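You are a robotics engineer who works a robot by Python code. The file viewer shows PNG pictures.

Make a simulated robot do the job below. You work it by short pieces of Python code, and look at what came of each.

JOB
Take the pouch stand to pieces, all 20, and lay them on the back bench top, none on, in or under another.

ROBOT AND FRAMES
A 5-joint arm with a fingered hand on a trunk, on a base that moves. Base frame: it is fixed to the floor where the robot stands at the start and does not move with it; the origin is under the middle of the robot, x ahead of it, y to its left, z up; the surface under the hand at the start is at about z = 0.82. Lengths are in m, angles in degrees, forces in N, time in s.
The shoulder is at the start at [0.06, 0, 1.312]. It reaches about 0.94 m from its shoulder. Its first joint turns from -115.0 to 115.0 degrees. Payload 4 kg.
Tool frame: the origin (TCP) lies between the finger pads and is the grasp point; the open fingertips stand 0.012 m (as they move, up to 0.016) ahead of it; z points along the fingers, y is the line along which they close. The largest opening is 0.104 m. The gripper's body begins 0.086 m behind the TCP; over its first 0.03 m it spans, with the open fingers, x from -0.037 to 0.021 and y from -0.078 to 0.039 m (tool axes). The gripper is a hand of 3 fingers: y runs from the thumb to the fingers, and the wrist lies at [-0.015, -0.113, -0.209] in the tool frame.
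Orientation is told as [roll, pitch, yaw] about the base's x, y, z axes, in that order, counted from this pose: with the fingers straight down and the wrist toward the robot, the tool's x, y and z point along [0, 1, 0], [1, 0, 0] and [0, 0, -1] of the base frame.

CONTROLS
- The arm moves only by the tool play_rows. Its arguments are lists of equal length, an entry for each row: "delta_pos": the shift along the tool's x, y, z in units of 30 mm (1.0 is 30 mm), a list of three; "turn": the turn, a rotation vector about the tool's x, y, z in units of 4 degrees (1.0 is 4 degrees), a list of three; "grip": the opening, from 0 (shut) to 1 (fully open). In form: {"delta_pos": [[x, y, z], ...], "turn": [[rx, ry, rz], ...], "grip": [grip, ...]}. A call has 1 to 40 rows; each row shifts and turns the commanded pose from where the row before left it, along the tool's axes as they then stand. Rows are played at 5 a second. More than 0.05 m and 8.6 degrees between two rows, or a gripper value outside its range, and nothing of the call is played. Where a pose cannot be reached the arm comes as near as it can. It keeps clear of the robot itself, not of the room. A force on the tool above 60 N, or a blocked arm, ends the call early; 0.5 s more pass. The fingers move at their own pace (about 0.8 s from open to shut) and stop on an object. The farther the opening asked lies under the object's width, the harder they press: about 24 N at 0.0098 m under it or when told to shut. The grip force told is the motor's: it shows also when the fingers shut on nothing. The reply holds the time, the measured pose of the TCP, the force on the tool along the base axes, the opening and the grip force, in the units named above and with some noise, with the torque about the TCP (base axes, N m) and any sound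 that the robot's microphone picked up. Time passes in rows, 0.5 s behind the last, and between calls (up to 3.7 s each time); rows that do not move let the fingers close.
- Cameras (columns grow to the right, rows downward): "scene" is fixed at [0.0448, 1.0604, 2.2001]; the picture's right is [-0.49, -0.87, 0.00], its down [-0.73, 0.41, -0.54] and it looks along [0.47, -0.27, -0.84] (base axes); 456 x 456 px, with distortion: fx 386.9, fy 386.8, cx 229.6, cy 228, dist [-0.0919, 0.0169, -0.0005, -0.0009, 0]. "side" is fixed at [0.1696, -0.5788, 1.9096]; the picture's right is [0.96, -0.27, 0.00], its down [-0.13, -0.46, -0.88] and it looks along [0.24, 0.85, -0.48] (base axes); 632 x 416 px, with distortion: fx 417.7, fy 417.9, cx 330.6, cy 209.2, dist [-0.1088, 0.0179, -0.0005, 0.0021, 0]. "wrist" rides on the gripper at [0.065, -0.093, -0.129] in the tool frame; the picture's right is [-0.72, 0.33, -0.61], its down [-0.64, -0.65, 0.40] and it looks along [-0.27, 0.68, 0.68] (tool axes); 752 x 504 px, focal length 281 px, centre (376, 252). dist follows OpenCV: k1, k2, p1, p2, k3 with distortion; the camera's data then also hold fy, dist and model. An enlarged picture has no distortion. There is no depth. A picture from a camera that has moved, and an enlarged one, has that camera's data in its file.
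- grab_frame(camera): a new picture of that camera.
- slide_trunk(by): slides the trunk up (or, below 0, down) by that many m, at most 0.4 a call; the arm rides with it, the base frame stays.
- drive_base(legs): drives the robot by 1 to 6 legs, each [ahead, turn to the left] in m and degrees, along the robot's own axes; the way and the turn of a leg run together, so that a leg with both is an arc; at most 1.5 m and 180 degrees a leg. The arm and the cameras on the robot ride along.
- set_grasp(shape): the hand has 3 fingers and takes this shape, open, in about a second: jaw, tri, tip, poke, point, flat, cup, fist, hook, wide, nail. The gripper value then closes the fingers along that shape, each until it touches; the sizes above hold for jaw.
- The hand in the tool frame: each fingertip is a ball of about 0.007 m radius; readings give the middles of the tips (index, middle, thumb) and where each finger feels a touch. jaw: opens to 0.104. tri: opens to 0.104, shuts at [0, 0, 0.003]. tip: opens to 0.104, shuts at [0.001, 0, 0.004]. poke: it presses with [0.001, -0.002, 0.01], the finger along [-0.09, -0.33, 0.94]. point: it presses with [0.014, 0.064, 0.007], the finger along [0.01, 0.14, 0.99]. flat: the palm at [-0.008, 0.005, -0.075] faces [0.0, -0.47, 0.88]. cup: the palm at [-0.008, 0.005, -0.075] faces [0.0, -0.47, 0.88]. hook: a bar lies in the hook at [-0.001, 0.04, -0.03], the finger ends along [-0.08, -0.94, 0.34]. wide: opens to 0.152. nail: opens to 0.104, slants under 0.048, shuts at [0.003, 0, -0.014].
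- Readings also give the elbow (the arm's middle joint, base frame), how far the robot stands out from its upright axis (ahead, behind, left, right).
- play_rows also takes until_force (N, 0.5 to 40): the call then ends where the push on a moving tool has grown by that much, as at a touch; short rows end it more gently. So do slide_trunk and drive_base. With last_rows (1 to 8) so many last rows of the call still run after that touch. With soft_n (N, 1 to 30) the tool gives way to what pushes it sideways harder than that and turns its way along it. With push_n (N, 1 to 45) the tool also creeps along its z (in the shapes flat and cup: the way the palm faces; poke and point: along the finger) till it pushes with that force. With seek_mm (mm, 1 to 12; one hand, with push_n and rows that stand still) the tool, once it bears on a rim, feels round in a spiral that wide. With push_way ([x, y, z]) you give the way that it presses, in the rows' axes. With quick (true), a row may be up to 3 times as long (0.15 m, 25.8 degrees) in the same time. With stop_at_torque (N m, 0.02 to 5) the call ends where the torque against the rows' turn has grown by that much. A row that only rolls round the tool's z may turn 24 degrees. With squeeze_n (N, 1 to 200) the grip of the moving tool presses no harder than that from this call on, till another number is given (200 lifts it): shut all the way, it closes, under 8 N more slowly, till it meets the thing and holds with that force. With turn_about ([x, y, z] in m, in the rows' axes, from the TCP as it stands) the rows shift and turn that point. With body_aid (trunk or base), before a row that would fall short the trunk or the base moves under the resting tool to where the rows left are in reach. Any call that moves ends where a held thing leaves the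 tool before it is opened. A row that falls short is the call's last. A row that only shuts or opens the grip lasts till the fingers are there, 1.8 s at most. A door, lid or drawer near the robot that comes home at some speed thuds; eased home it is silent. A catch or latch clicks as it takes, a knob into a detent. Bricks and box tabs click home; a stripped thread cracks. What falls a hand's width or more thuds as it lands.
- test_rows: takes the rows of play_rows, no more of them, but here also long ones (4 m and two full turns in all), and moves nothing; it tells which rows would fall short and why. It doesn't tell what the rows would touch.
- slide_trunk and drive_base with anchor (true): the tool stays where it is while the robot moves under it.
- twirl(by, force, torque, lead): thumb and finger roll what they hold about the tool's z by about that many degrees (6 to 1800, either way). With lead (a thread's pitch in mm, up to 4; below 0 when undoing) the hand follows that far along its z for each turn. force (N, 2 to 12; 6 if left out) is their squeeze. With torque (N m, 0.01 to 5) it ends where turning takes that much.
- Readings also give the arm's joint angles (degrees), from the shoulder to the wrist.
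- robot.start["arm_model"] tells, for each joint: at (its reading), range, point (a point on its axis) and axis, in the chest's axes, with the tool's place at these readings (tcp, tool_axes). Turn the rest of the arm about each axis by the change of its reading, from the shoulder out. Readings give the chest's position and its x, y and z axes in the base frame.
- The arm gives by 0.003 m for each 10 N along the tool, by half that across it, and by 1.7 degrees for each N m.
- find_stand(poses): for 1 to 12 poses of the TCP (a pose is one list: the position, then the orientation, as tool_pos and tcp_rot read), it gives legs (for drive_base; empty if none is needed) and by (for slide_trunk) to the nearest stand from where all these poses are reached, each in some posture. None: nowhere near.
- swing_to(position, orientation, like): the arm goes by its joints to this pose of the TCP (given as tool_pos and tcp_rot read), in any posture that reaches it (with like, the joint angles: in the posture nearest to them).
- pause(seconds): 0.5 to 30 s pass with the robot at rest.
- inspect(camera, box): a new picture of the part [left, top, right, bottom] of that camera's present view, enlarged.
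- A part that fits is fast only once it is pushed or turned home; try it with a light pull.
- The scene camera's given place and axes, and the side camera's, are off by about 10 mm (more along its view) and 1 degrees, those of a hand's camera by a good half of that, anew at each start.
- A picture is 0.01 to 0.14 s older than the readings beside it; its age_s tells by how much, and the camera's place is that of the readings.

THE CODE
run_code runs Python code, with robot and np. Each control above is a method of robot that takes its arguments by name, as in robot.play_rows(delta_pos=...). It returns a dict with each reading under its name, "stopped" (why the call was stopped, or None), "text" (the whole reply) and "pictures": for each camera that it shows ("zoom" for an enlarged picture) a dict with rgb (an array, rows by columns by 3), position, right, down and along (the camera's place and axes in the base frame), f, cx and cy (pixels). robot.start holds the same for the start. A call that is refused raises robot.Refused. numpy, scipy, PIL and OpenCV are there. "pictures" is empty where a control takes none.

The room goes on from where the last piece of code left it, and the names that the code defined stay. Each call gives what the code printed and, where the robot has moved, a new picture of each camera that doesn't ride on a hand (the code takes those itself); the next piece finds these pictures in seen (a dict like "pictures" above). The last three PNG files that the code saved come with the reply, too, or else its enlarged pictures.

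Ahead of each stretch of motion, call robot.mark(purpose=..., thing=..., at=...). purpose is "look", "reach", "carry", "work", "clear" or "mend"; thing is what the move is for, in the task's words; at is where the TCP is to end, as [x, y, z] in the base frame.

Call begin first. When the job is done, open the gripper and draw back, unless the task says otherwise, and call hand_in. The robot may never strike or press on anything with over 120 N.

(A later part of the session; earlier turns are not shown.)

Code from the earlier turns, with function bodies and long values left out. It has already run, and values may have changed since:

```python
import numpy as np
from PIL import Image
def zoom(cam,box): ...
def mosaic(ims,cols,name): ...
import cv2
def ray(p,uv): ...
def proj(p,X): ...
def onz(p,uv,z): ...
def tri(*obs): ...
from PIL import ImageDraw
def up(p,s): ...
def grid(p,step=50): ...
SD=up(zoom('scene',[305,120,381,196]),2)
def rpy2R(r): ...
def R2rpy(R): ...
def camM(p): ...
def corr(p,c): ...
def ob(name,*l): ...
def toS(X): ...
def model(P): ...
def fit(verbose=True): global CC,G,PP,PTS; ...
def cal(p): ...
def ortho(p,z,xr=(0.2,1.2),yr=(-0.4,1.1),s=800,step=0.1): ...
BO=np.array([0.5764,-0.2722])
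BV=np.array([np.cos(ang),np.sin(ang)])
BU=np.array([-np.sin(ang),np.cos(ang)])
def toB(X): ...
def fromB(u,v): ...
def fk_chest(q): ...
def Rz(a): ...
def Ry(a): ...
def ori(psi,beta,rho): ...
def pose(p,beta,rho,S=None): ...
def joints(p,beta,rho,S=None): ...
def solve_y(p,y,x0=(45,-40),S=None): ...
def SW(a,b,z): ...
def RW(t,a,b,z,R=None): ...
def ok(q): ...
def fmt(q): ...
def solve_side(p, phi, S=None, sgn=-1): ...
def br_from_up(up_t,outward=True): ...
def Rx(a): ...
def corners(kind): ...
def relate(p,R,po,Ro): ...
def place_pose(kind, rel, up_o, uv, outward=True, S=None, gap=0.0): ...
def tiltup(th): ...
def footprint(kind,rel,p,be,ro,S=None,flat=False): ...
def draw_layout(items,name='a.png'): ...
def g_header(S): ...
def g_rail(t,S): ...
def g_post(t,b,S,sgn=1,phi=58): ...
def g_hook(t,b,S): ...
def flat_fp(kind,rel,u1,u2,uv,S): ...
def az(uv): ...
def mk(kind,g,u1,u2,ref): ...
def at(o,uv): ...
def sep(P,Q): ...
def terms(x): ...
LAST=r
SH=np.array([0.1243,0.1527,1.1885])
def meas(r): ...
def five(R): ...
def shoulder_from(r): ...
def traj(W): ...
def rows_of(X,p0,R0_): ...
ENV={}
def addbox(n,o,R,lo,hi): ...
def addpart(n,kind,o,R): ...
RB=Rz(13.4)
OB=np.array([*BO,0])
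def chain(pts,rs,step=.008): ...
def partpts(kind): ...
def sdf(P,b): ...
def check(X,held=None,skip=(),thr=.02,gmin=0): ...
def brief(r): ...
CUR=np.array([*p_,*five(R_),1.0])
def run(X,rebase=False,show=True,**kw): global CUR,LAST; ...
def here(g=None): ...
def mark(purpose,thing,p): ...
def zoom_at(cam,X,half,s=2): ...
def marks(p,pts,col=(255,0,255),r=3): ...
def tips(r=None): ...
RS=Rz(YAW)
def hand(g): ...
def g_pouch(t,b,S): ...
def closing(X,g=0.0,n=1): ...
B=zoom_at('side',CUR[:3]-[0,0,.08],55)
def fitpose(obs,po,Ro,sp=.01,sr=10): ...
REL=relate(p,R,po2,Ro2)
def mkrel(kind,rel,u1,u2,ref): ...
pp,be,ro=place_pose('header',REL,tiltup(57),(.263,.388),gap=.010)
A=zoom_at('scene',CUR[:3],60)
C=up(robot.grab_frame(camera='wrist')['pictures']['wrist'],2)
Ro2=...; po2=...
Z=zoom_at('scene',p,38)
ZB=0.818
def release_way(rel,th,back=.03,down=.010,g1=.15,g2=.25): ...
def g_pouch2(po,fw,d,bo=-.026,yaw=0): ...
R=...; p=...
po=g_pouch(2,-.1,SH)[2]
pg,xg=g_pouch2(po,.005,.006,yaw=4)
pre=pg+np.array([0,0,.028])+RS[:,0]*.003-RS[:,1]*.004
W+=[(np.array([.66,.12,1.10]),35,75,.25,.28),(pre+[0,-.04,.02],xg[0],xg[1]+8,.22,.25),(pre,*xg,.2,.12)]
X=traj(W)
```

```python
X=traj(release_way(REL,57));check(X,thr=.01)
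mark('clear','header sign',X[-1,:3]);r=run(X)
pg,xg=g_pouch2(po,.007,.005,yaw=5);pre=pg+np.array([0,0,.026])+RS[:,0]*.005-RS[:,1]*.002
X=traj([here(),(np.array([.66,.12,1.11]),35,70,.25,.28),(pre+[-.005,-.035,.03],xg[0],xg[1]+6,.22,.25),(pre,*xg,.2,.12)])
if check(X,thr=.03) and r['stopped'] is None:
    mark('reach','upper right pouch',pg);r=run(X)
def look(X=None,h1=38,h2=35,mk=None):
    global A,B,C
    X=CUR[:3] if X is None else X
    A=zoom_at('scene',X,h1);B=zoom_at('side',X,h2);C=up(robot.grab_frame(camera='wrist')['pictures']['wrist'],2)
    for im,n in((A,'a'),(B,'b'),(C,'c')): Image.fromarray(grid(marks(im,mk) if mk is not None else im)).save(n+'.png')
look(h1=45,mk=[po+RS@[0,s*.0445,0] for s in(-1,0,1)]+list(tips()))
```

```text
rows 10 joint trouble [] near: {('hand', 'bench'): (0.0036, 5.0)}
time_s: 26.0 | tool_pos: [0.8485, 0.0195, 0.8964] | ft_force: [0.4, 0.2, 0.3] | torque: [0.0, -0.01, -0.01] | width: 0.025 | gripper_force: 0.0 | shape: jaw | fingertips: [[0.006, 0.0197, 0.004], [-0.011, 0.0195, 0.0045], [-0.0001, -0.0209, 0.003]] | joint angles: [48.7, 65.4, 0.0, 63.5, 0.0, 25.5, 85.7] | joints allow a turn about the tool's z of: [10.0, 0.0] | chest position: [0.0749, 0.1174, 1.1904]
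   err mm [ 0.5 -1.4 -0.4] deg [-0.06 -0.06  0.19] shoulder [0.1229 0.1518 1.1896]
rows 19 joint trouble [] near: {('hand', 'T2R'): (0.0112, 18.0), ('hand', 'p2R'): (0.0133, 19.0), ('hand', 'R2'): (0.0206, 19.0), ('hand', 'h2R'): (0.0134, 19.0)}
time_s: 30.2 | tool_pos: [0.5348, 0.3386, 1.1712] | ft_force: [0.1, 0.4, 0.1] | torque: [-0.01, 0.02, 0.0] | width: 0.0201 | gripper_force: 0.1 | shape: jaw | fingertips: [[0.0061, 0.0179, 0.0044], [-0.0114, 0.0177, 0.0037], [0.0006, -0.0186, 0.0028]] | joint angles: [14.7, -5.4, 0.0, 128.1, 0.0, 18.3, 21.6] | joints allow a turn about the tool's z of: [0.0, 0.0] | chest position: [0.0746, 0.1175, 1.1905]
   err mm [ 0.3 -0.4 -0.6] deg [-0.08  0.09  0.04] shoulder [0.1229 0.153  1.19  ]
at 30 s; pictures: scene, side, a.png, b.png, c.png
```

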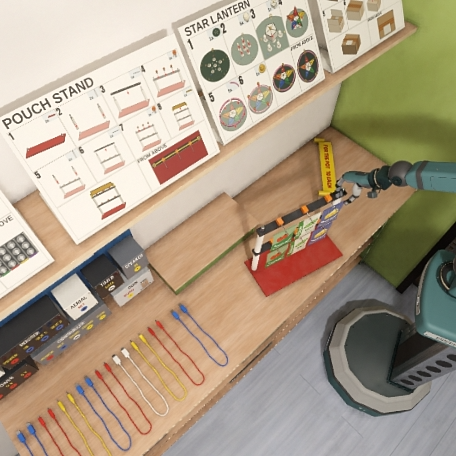

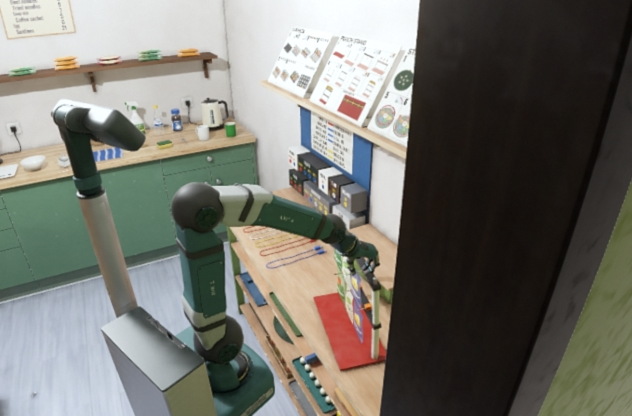

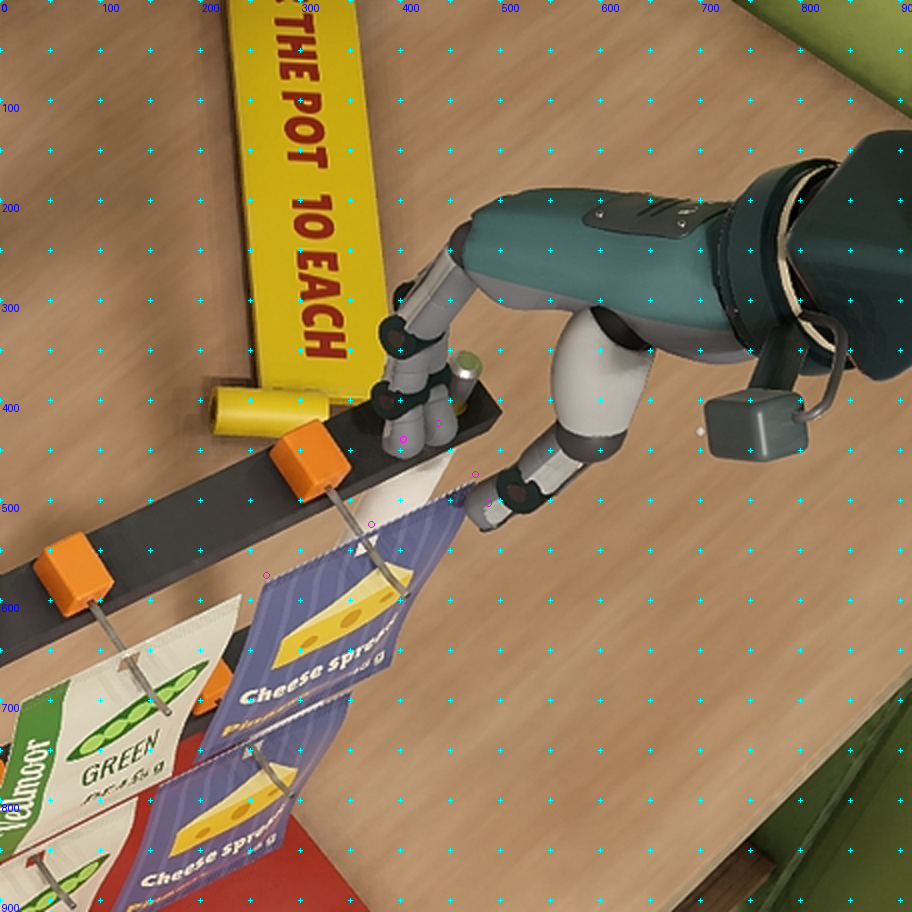

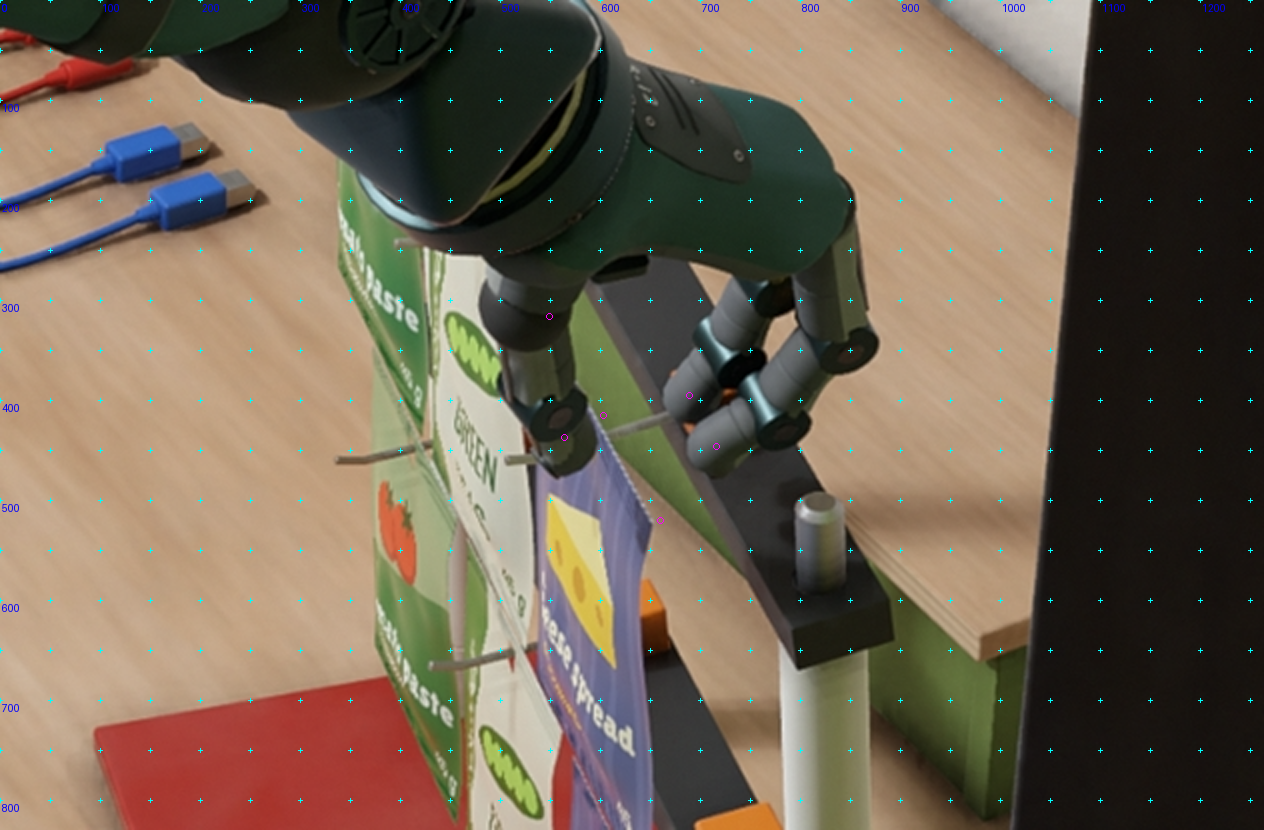

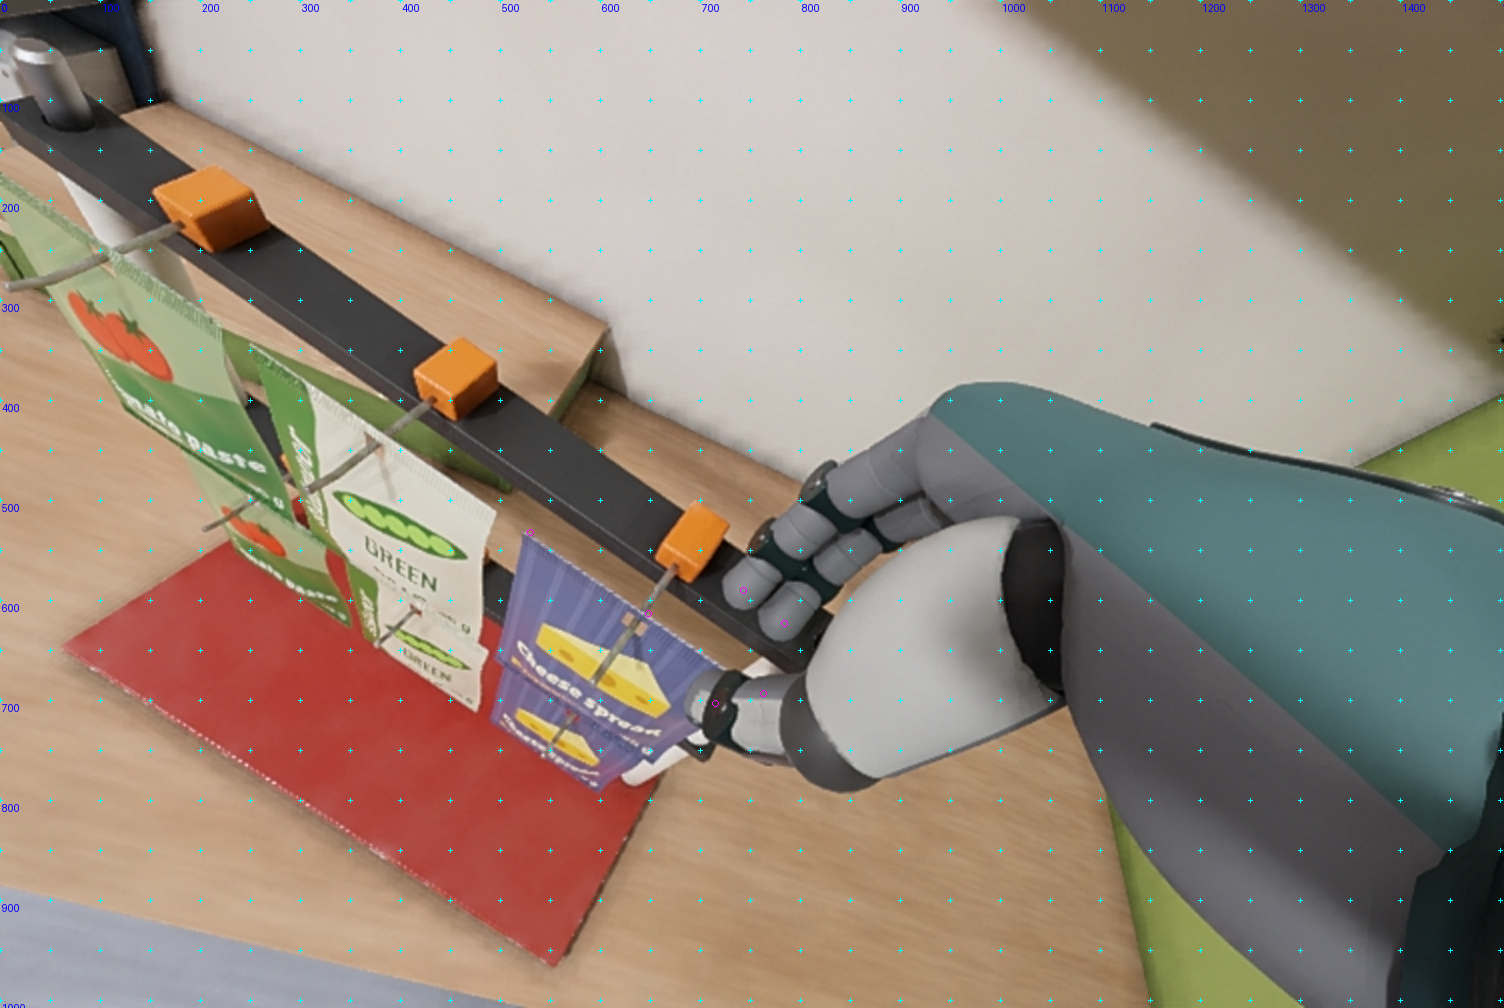

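```python
TL,e1=tri((cal(A),(264,586)),(cal(C),(524,534)));TR,e2=tri((cal(A),(474,482)),(cal(B),(652,523)));print(toS(TL),e1,toS(TR),e2)
root,e=tri((cal(A),(329,489)),(cal(C),(673,571)));tip,e2=tri((cal(A),(406,595)),(cal(B),(507,460)),(cal(C),(596,682)));print(toS(root),e,toS(tip),e2)
pinR=tri((cal(A),(467,363)),(cal(B),(820,503)));print('pin',toS(pinR[0]),pinR[1])
po=(TL+TR)/2;print(po,g_pouch(2,-.1,SH)[2])
pg,xg=g_pouch2(po,.006,.0055,yaw=5)
w1=pg+np.array([0,0,.009])+RS[:,0]*.003
X=traj([here(),(w1,*xg,.18,.05),(pg,*xg,.15,.03)]);check(X,thr=.01)
mark('reach','upper right pouch',pg);r=run(closing(X),squeeze_n=16)
look(h1=38)
```

```text
[-0.0608 -0.0547  1.1484] [0.0008, 0.0008] [-0.0614 -0.1439  1.1492] [0.0001, 0.0001]
[-0.0387 -0.0994  1.147 ] [0.0001, 0.0001] [-0.084  -0.0996  1.1409] [0.0006, 0.0008, 0.0014]
pin [-0.0256 -0.1642  1.1633] [0.0001, 0.0001]
[0.5355 0.3685 1.1488] [0.5369 0.367  1.1508]
rows 5 joint trouble [] near: {('hand', 'p2R'): (-0.0023, 5.0), ('hand', 'h2R'): (0.0029, 3.3), ('hand', 'R2'): (0.0, 5.0)}
time_s: 32.5 | tool_pos: [0.5296, 0.3425, 1.1423] | ft_force: [0.6, 0.0, 0.1] | torque: [0.01, 0.0, 0.01] | width: 0.0001 | gripper_force: 15.8 | shape: jaw | fingertips: [[0.0062, 0.0075, 0.0043], [-0.0111, 0.0073, 0.0039], [0.0005, -0.0057, 0.0032]] | touch: [[0.0066, 0.0017, 0.0041], [-0.0118, 0.0019, 0.0032], [-0.0007, -0.0005, 0.004]] | joint angles: [14.0, -3.3, 0.0, 131.3, 0.0, 13.0, 21.9] | joints allow a turn about the tool's z of: [0.0, 0.0] | chest position: [0.0747, 0.1175, 1.1904]
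   err mm [ 0.4 -0.1 -1. ] deg [ 0.07  0.   -0.13] shoulder [0.1234 0.153  1.1902]
at 33 s; pictures: scene, side, a.png, b.png, c.png
```

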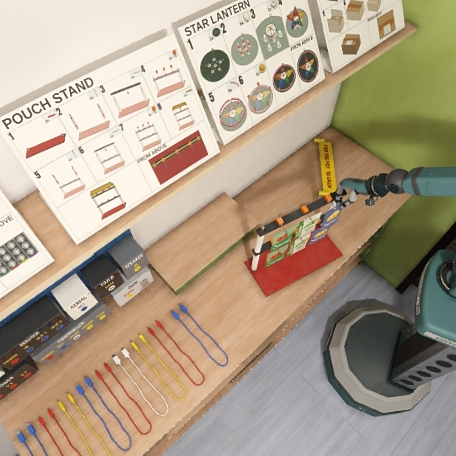

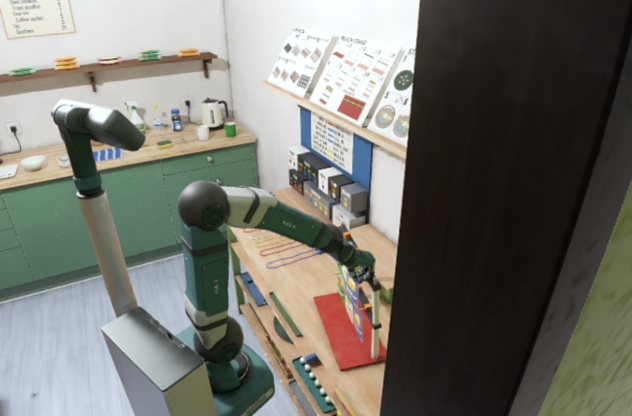

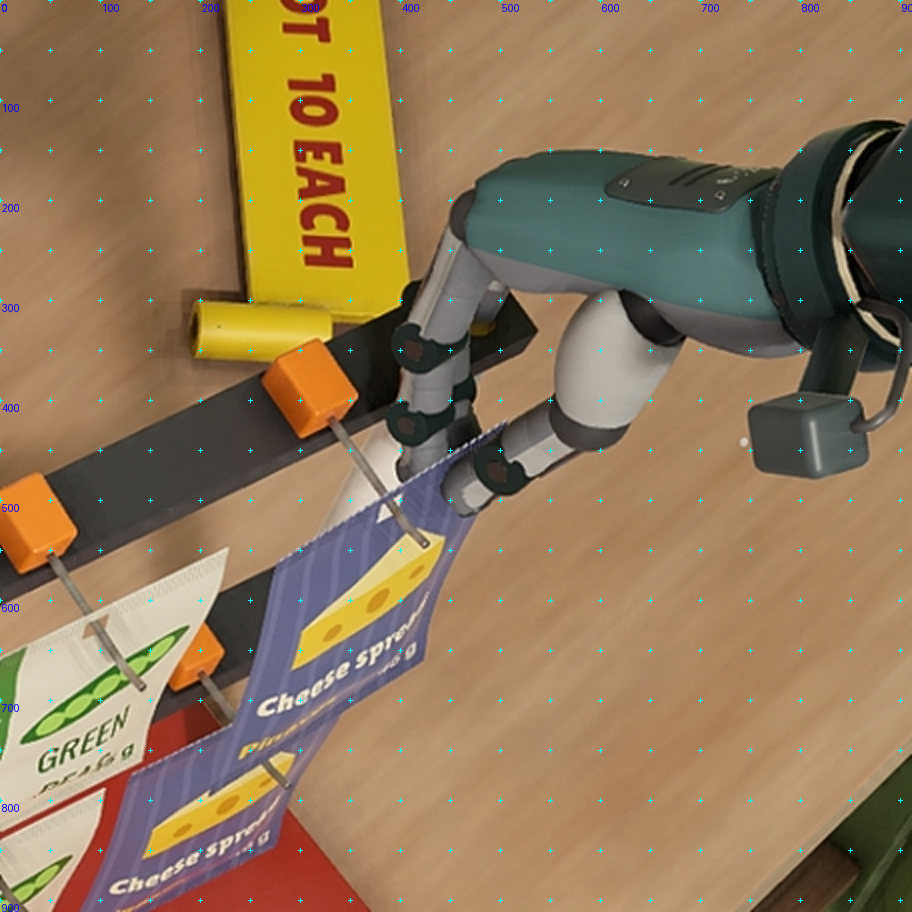

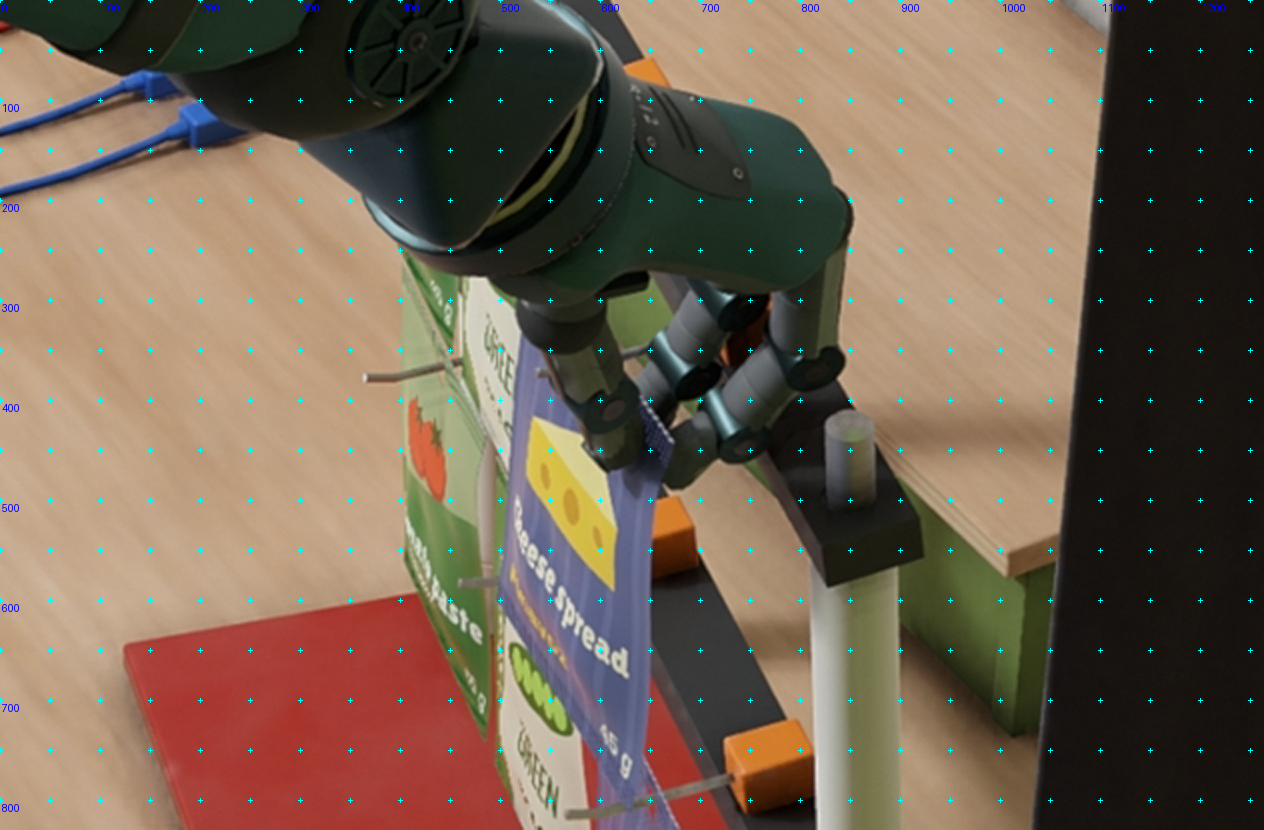

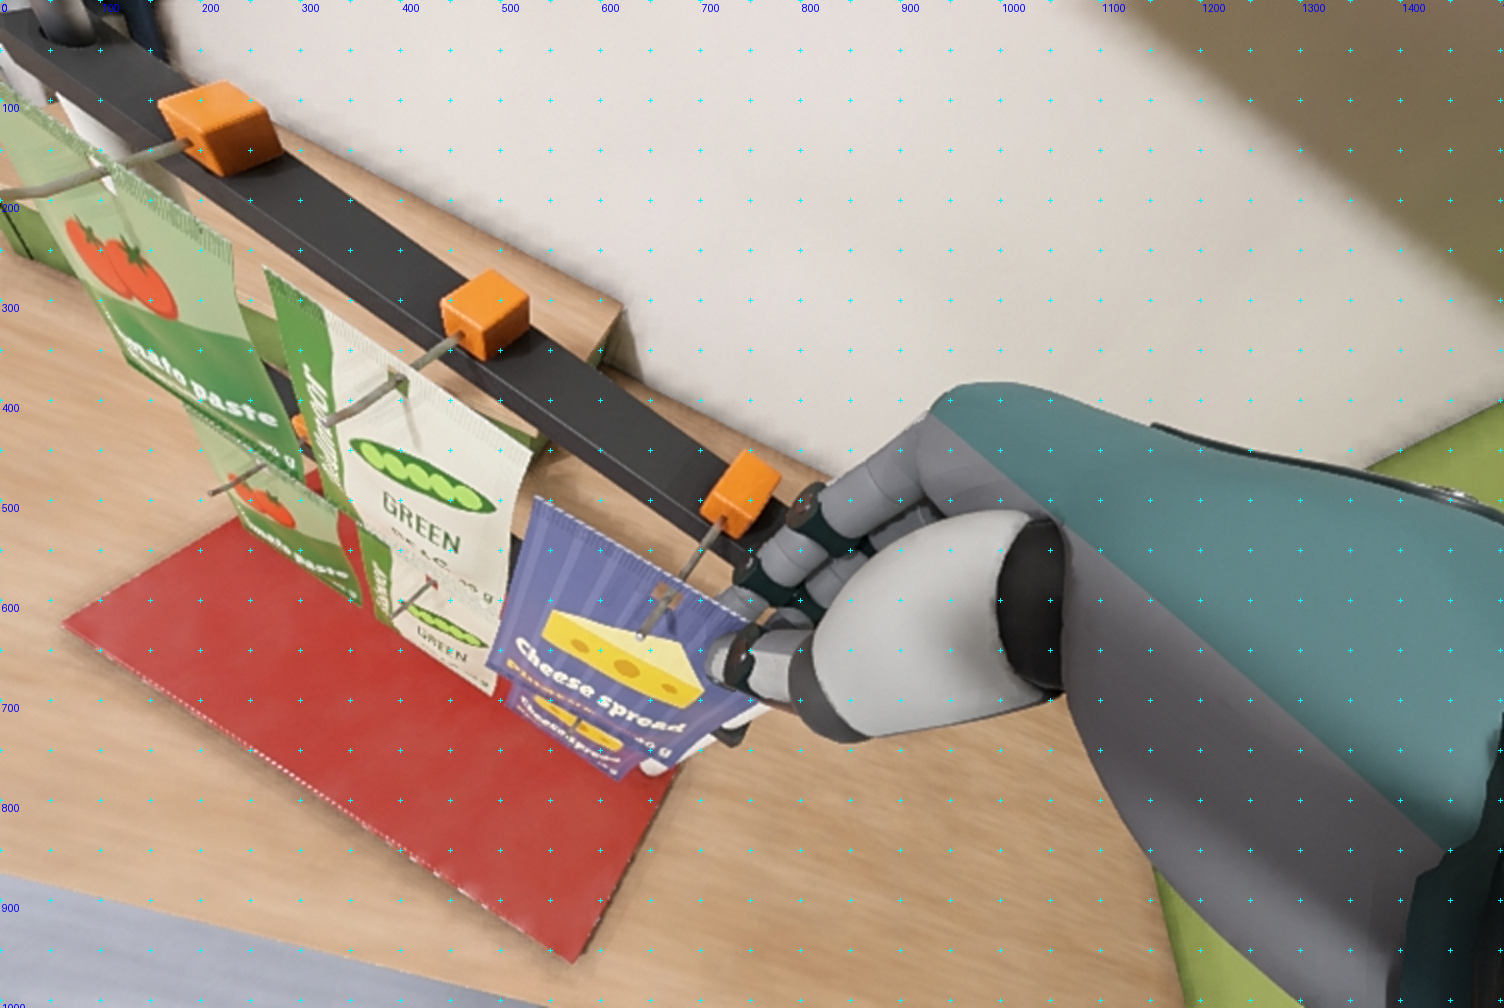

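```python
PC=dict(TL=(0,.0445,0),TR=(0,-.0445,0),BL=(0,.0445,-.1195),BR=(0,-.0445,-.1195))
p,R=meas(LAST)
po2,Ro2=fitpose([(PC['TL'],A,(275,569)),(PC['TL'],C,(536,495)),(PC['TR'],A,(507,421)),(PC['TR'],B,(673,437)),(PC['BL'],A,(207,797)),(PC['BL'],C,(487,667)),(PC['BR'],A,(423,659)),(PC['BR'],C,(676,765)),(PC['BR'],B,(633,808))],po,RS)
REL=relate(p,R,po2,Ro2);print(REL)
ENV.pop('p2R')
po_=CUR[:3]-RS[:,0]*.032+[0,0,.002]
x2,_=solve_y(po_,pose(CUR[:3],*CUR[3:5])[0][:,1],CUR[3:5]);print(x2)
X=traj([here(),(CUR[:3]-RS[:,0]*.005+[0,0,.0018],CUR[3],CUR[4],0,.03),(po_,CUR[3],CUR[4],0,.05)]);check(X,('pouch',REL),thr=.01)
mark('work','upper right pouch: slide it off its hook',po_);r=run(X)
look(X=CUR[:3]-[0,0,.03],h1=45)
```

```text
shift mm [-6.4  1.   0.3] turn [-0.7  2.6  5.3] res mm [ 0.  -1.8 -2.1  0.3 -0.5 -0.3 -0.3  0.1  0.2 -1.4 -0.6 -0.2 -0.  -1.1 -2.5  1.2  0.9  1.2]
(array([ 0.0278,  0.0015, -0.0003]), array([[-0.0043,  0.9691,  0.2465],
       [ 0.9989, -0.0073,  0.0459],
       [ 0.0463,  0.2464, -0.9681]]))
[39.5054 23.9576]
rows 6 joint trouble [] near: {('hand', 'R2'): (0.0036, 0.0), ('hand', 'h2R'): (0.0075, 0.0), ('part', 'h2R'): (0.0001, 3.0), ('part', 'p2M'): (0.0073, 0.0)}
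time_s: 34.9 | tool_pos: [0.4979, 0.3419, 1.1443] | ft_force: [0.3, 0.3, 0.5] | torque: [-0.02, -0.02, 0.02] | width: 0.0001 | gripper_force: 16.0 | shape: jaw | fingertips: [[0.0066, 0.0052, 0.0042], [-0.0111, 0.0073, 0.0039], [0.0005, -0.0057, 0.0032]] | touch: [[0.0073, 0.0023, 0.004], [-0.0108, 0.0014, 0.0038], [0.0002, -0.0007, 0.0023]] | joint angles: [12.4, -8.3, 0.0, 136.1, 0.0, 13.0, 21.9] | joints allow a turn about the tool's z of: [0.0, 0.0] | chest position: [0.0746, 0.1175, 1.1905]
   err mm [ 0.7 -1.1 -1. ] deg [-0.13 -0.01 -0.1 ] shoulder [0.1233 0.1523 1.1903]
at 35 s; pictures: scene, side, a.png, b.png, c.png
```

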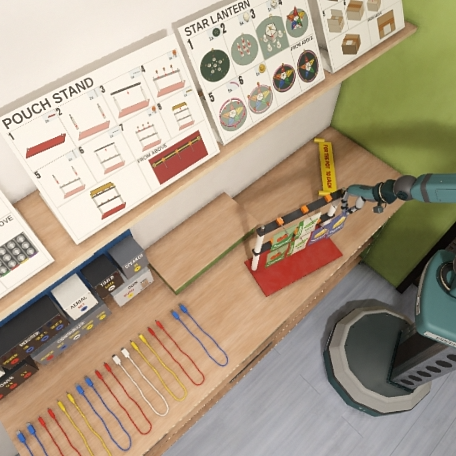

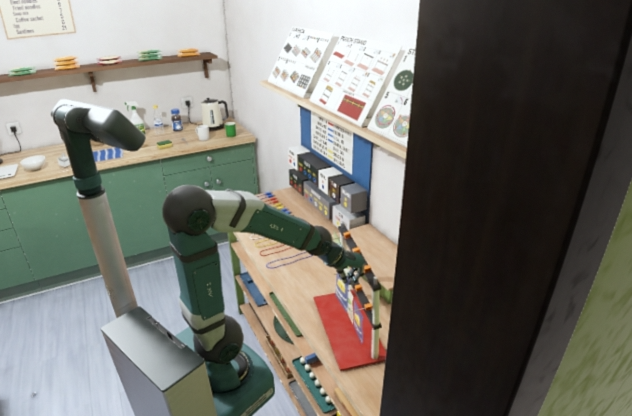

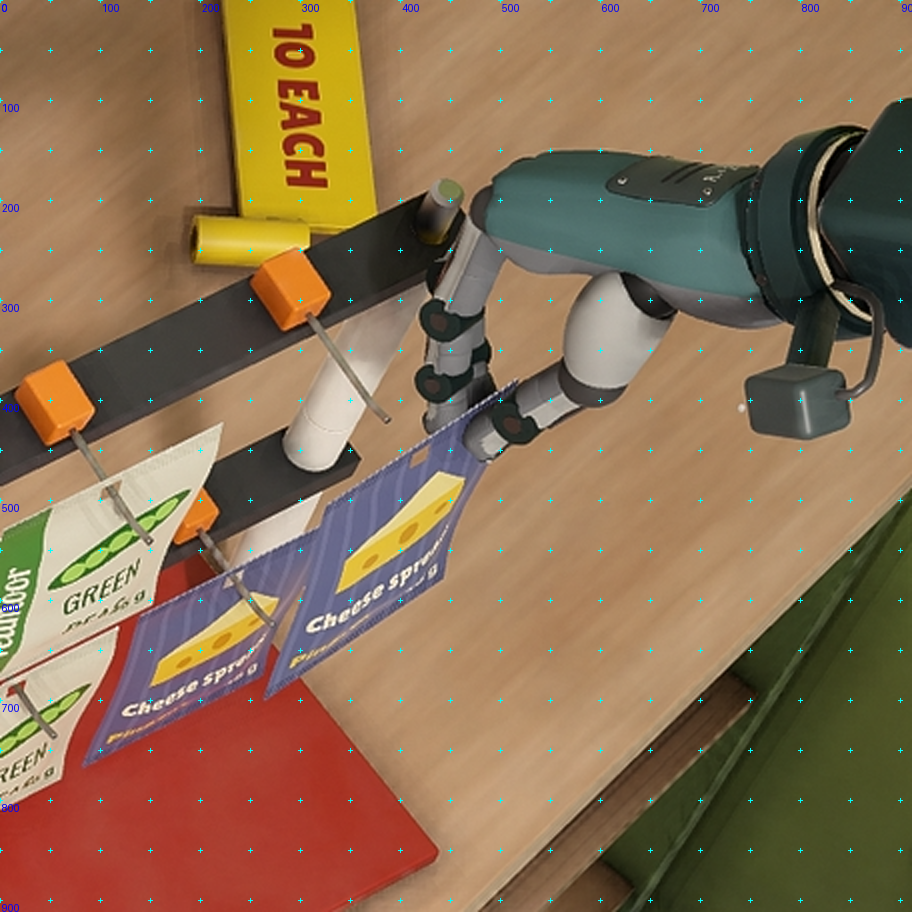

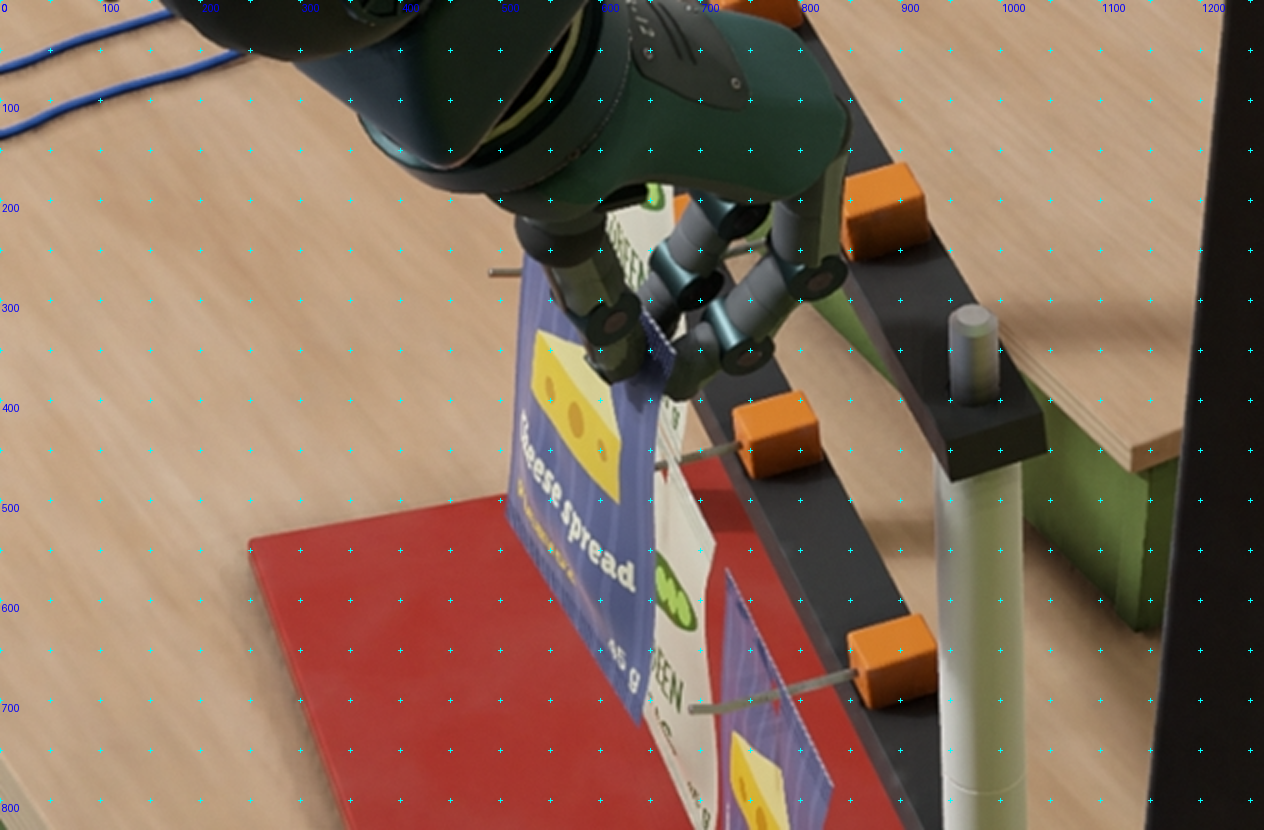

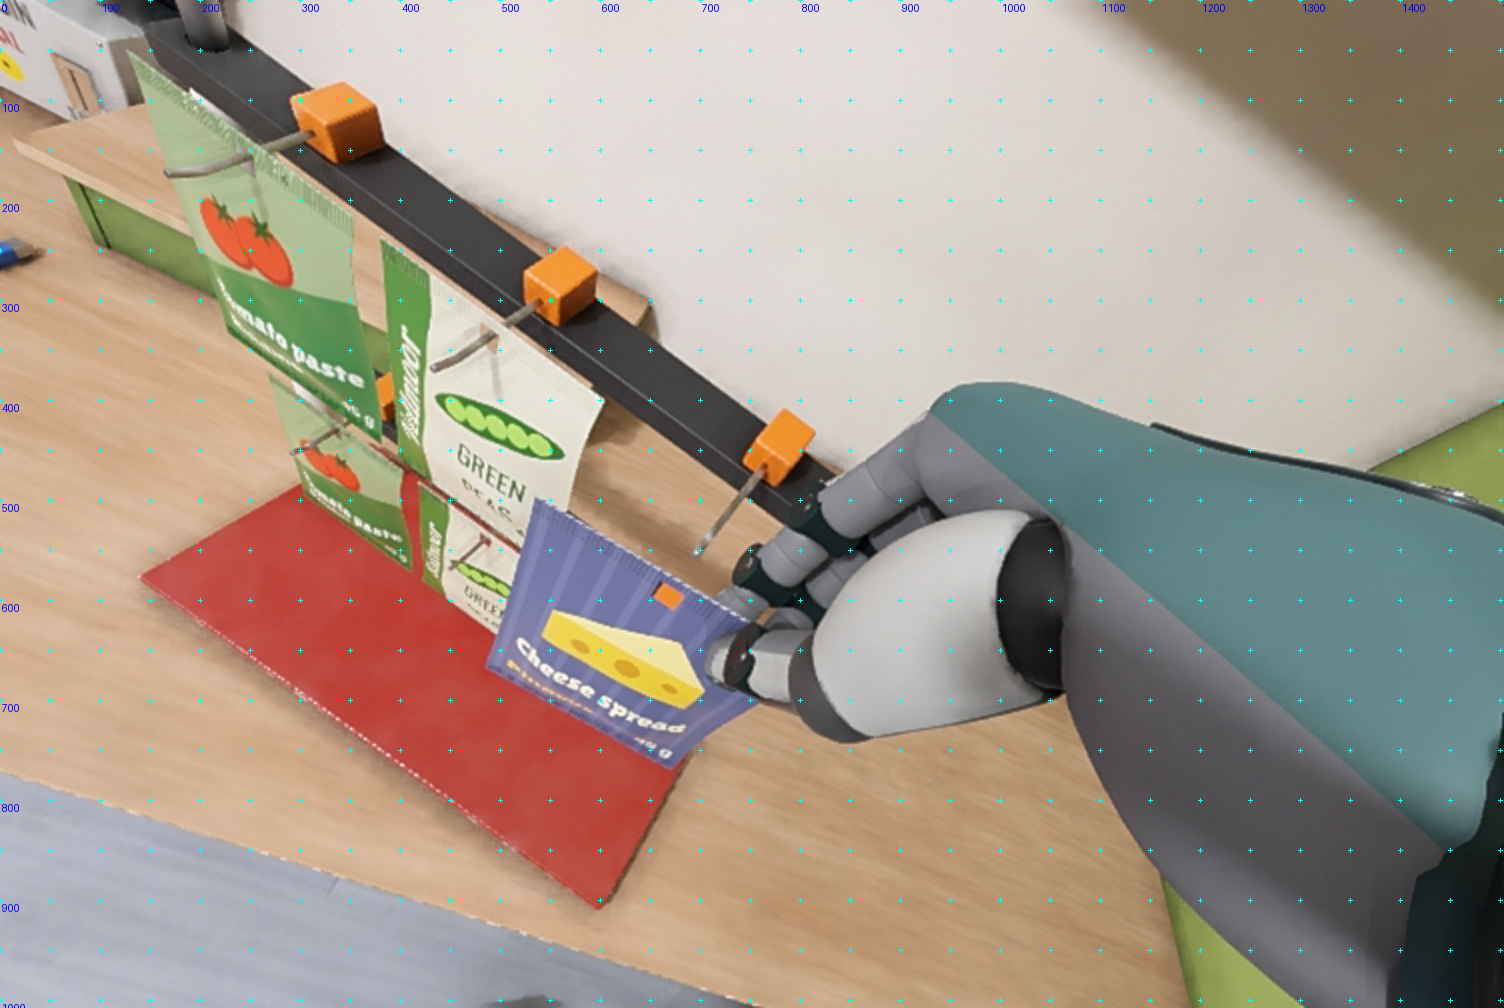

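```python
def benchview(name='a.png',z=None,ur=(-.03,.80),vr=(-.04,.57),s=1400,polys=(),cam='scene'):
    z=ZB+.006 if z is None else z
    base=robot.grab_frame(camera=cam)['pictures'][cam];W=int((ur[1]-ur[0])*s);H=int((vr[1]-vr[0])*s)
    uu,vv=np.meshgrid(ur[1]-np.arange(W)/s,vr[1]-np.arange(H)/s)
    P=np.c_[BO+uu.ravel()[:,None]*BU+vv.ravel()[:,None]*BV,np.full(uu.size,z)]
    uv=proj(cal(base),P);lo=uv.min(0);hi=uv.max(0);out=np.zeros((H,W,3),np.uint8)
    if cam=='wrist': tiles=[base]
    else:
        n=int(np.ceil((hi-lo).max()/95));d=(hi-lo).max()/n;tiles=[]
        for i in range(n):
            for j in range(n):
                b=[lo[0]+i*d-5,lo[1]+j*d-5,lo[0]+(i+1)*d+5,lo[1]+(j+1)*d+5]
                if ((uv[:,0]>b[0]+4)&(uv[:,0]<b[2]-4)&(uv[:,1]>b[1]+4)&(uv[:,1]<b[3]-4)).any(): tiles.append(zoom(cam,[int(np.clip(v,0,455)) for v in b]))
    for t in tiles:
        m=proj(cal(t),P).reshape(H,W,2).astype(np.float32);h,w=t['rgb'].shape[:2];k=(m[...,0]>1)&(m[...,0]<w-2)&(m[...,1]>1)&(m[...,1]<h-2)
        out[k]=cv2.remap(t['rgb'],m[...,0],m[...,1],cv2.INTER_CUBIC)[k]
    im=Image.fromarray(out);d=ImageDraw.Draw(im);f=lambda u,v:((ur[1]-u)*s,(vr[1]-v)*s)
    for u in np.arange(np.ceil(ur[0]/.05)*.05,ur[1],.05):
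        d.text(f(u,vr[1]),'%.2f'%u,fill=(0,0,255))
        for v in np.arange(0,vr[1],.05): x,y=f(u,v);d.line([x-2,y,x+2,y],fill=(0,255,255));d.line([x,y-2,x,y+2],fill=(0,255,255))
    for v in np.arange(0,vr[1],.05): d.text(f(ur[1],v),'%.2f'%v,fill=(0,0,255))
    for P in polys: d.polygon([f(*q) for q in P],outline=(255,0,255))
    im.save(name);return lambda x,y:np.array([ur[1]-x/s,vr[1]-y/s])
FP=flat_fp('pouch',REL,tiltup(64),tiltup(90),(.08,.335),SH)
px=benchview(polys=[FP[0]]);print(FP)
```

```text
(array([[0.0299, 0.3808],
       [0.0425, 0.2615],
       [0.132 , 0.271 ],
       [0.1194, 0.3903]]), array([ 0.8338, -0.0961,  0.8749]), np.float64(25.80124726260498), np.float64(165.09475868691766))
at 35 s; pictures: a.png
```

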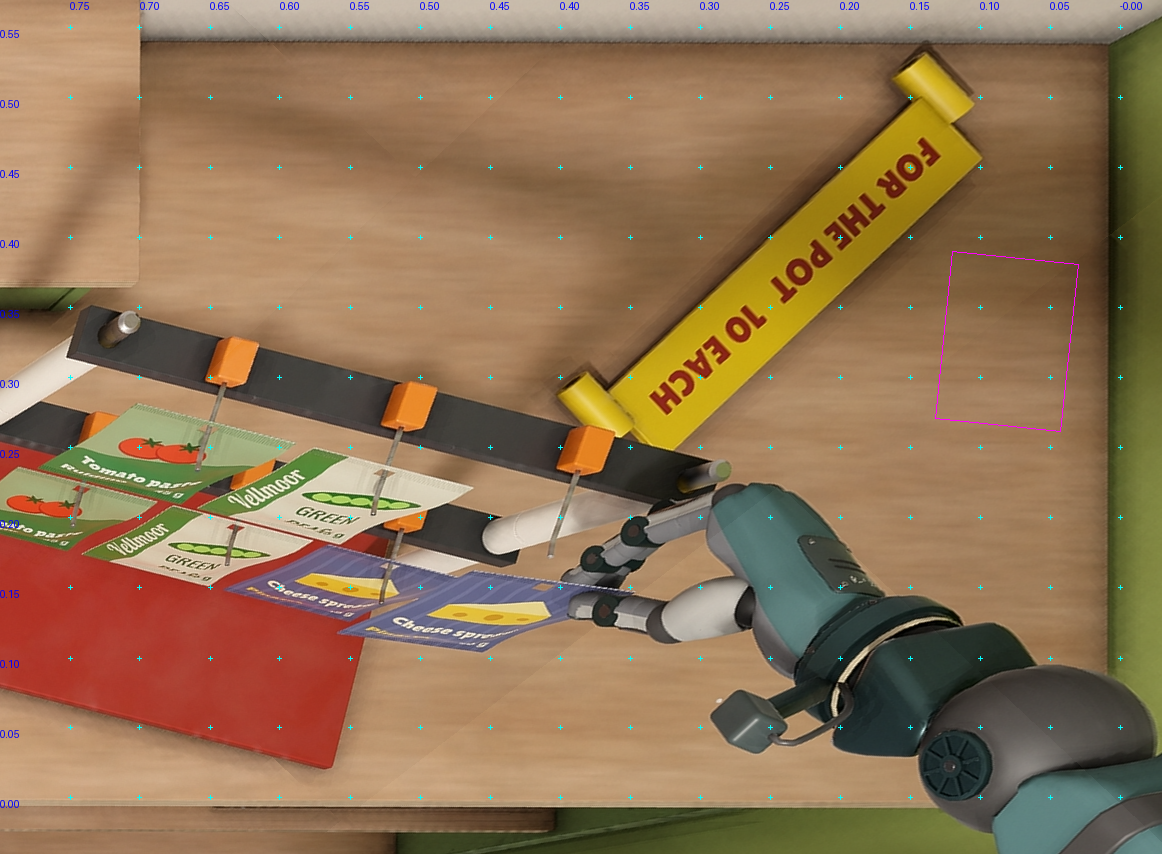

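```python
FOOT={}
def lying(n,P,h):
    P=np.array(P,float);FOOT[n]=P;(cu,cv_),(w,l),a=cv2.minAreaRect(np.array([fromB(*q) for q in P],np.float32));ENV.pop(n,None)
    addbox(n,[cu,cv_,ZB],Rz(a),(-w/2,-l/2,0),(w/2,l/2,h))
lying('H',[px(982,158),px(927,50),px(560,398),px(665,462)],.024)
ENV.pop('greenwall');addbox('greenwall',OB,RB,(-.28,-.1,0),(.6,.004,2.5))
def pouch_carry(rel,uv,th,first):
    pp,be,ro=place_pose('pouch',rel,tiltup(th),uv,gap=-.002);Rp,_=pose(pp,be,ro);h=(Rp@rel[1])[:,2].copy();h[2]=0;h/=np.linalg.norm(h)
    b1,r1=br_from_up(rel[1]@tiltup(th-5))
    W=[here()]+first+[(pp-h*.008+[0,0,.06],b1,r1,0,.25),(pp,be,ro,0,.09)]
    return W,pp
TH=65
W,pp=pouch_carry(REL,(.086,.338),TH,[(np.array([.52,.20,1.125]),36,55,0,.25),(np.array([.70,0,1.03]),28,115,0,.28)])
X=traj(W);good=check(X,('pouch',REL),thr=.035)
if good:
    mark('carry','upper right pouch to the bench top',pp);r=run(X)
    A=zoom_at('scene',CUR[:3],38);C=up(robot.grab_frame(camera='wrist')['pictures']['wrist'],2)
    Image.fromarray(grid(A)).save('a.png');Image.fromarray(grid(C)).save('c.png')
```

```text
rows 30 joint trouble [] near: {('hand', 'R2'): (0.02, 2.7), ('hand', 'h2R'): (0.008, 0.0), ('part', 'h2R'): (-0.0007, 3.0), ('part', 'p2M'): (0.0339, 0.7), ('hand', 'T2R'): (0.0105, 1.7), ('part', 'R2'): (0.003, 6.7), ('part', 'T2R'): (0.0017, 8.0), ('part', 'T1R'): (0.0231, 8.0), ('part', 'H'): (0.019, 28.3), ('part', 'bench'): (-0.002, 30.0), ('part', 'greenwall'): (0.0309, 29.0), ('hand', 'bench'): (0.0148, 30.0)}
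time_s: 41.3 | tool_pos: [0.8356, -0.0909, 0.8712] | ft_force: [0.1, 0.4, 0.7] | torque: [-0.01, 0.01, 0.01] | width: 0.0001 | gripper_force: 16.1 | shape: jaw | fingertips: [[0.0066, 0.0052, 0.0042], [-0.0115, 0.0056, 0.0022], [0.001, -0.006, 0.0023]] | touch: [[0.0065, 0.0019, 0.0038], [-0.0115, 0.0004, 0.0031], [0.001, -0.0013, 0.0036]] | joint angles: [53.9, 68.4, 0.0, 64.8, 0.0, 20.3, 166.2] | joints allow a turn about the tool's z of: [0.0, 0.0] | chest position: [0.0749, 0.1173, 1.1905]
   err mm [ 0.6 -1.6 -0. ] deg [ 0.07  0.07 -0.09] shoulder [0.1235 0.1521 1.1904]
at 41 s; pictures: scene, side, a.png, c.png
```

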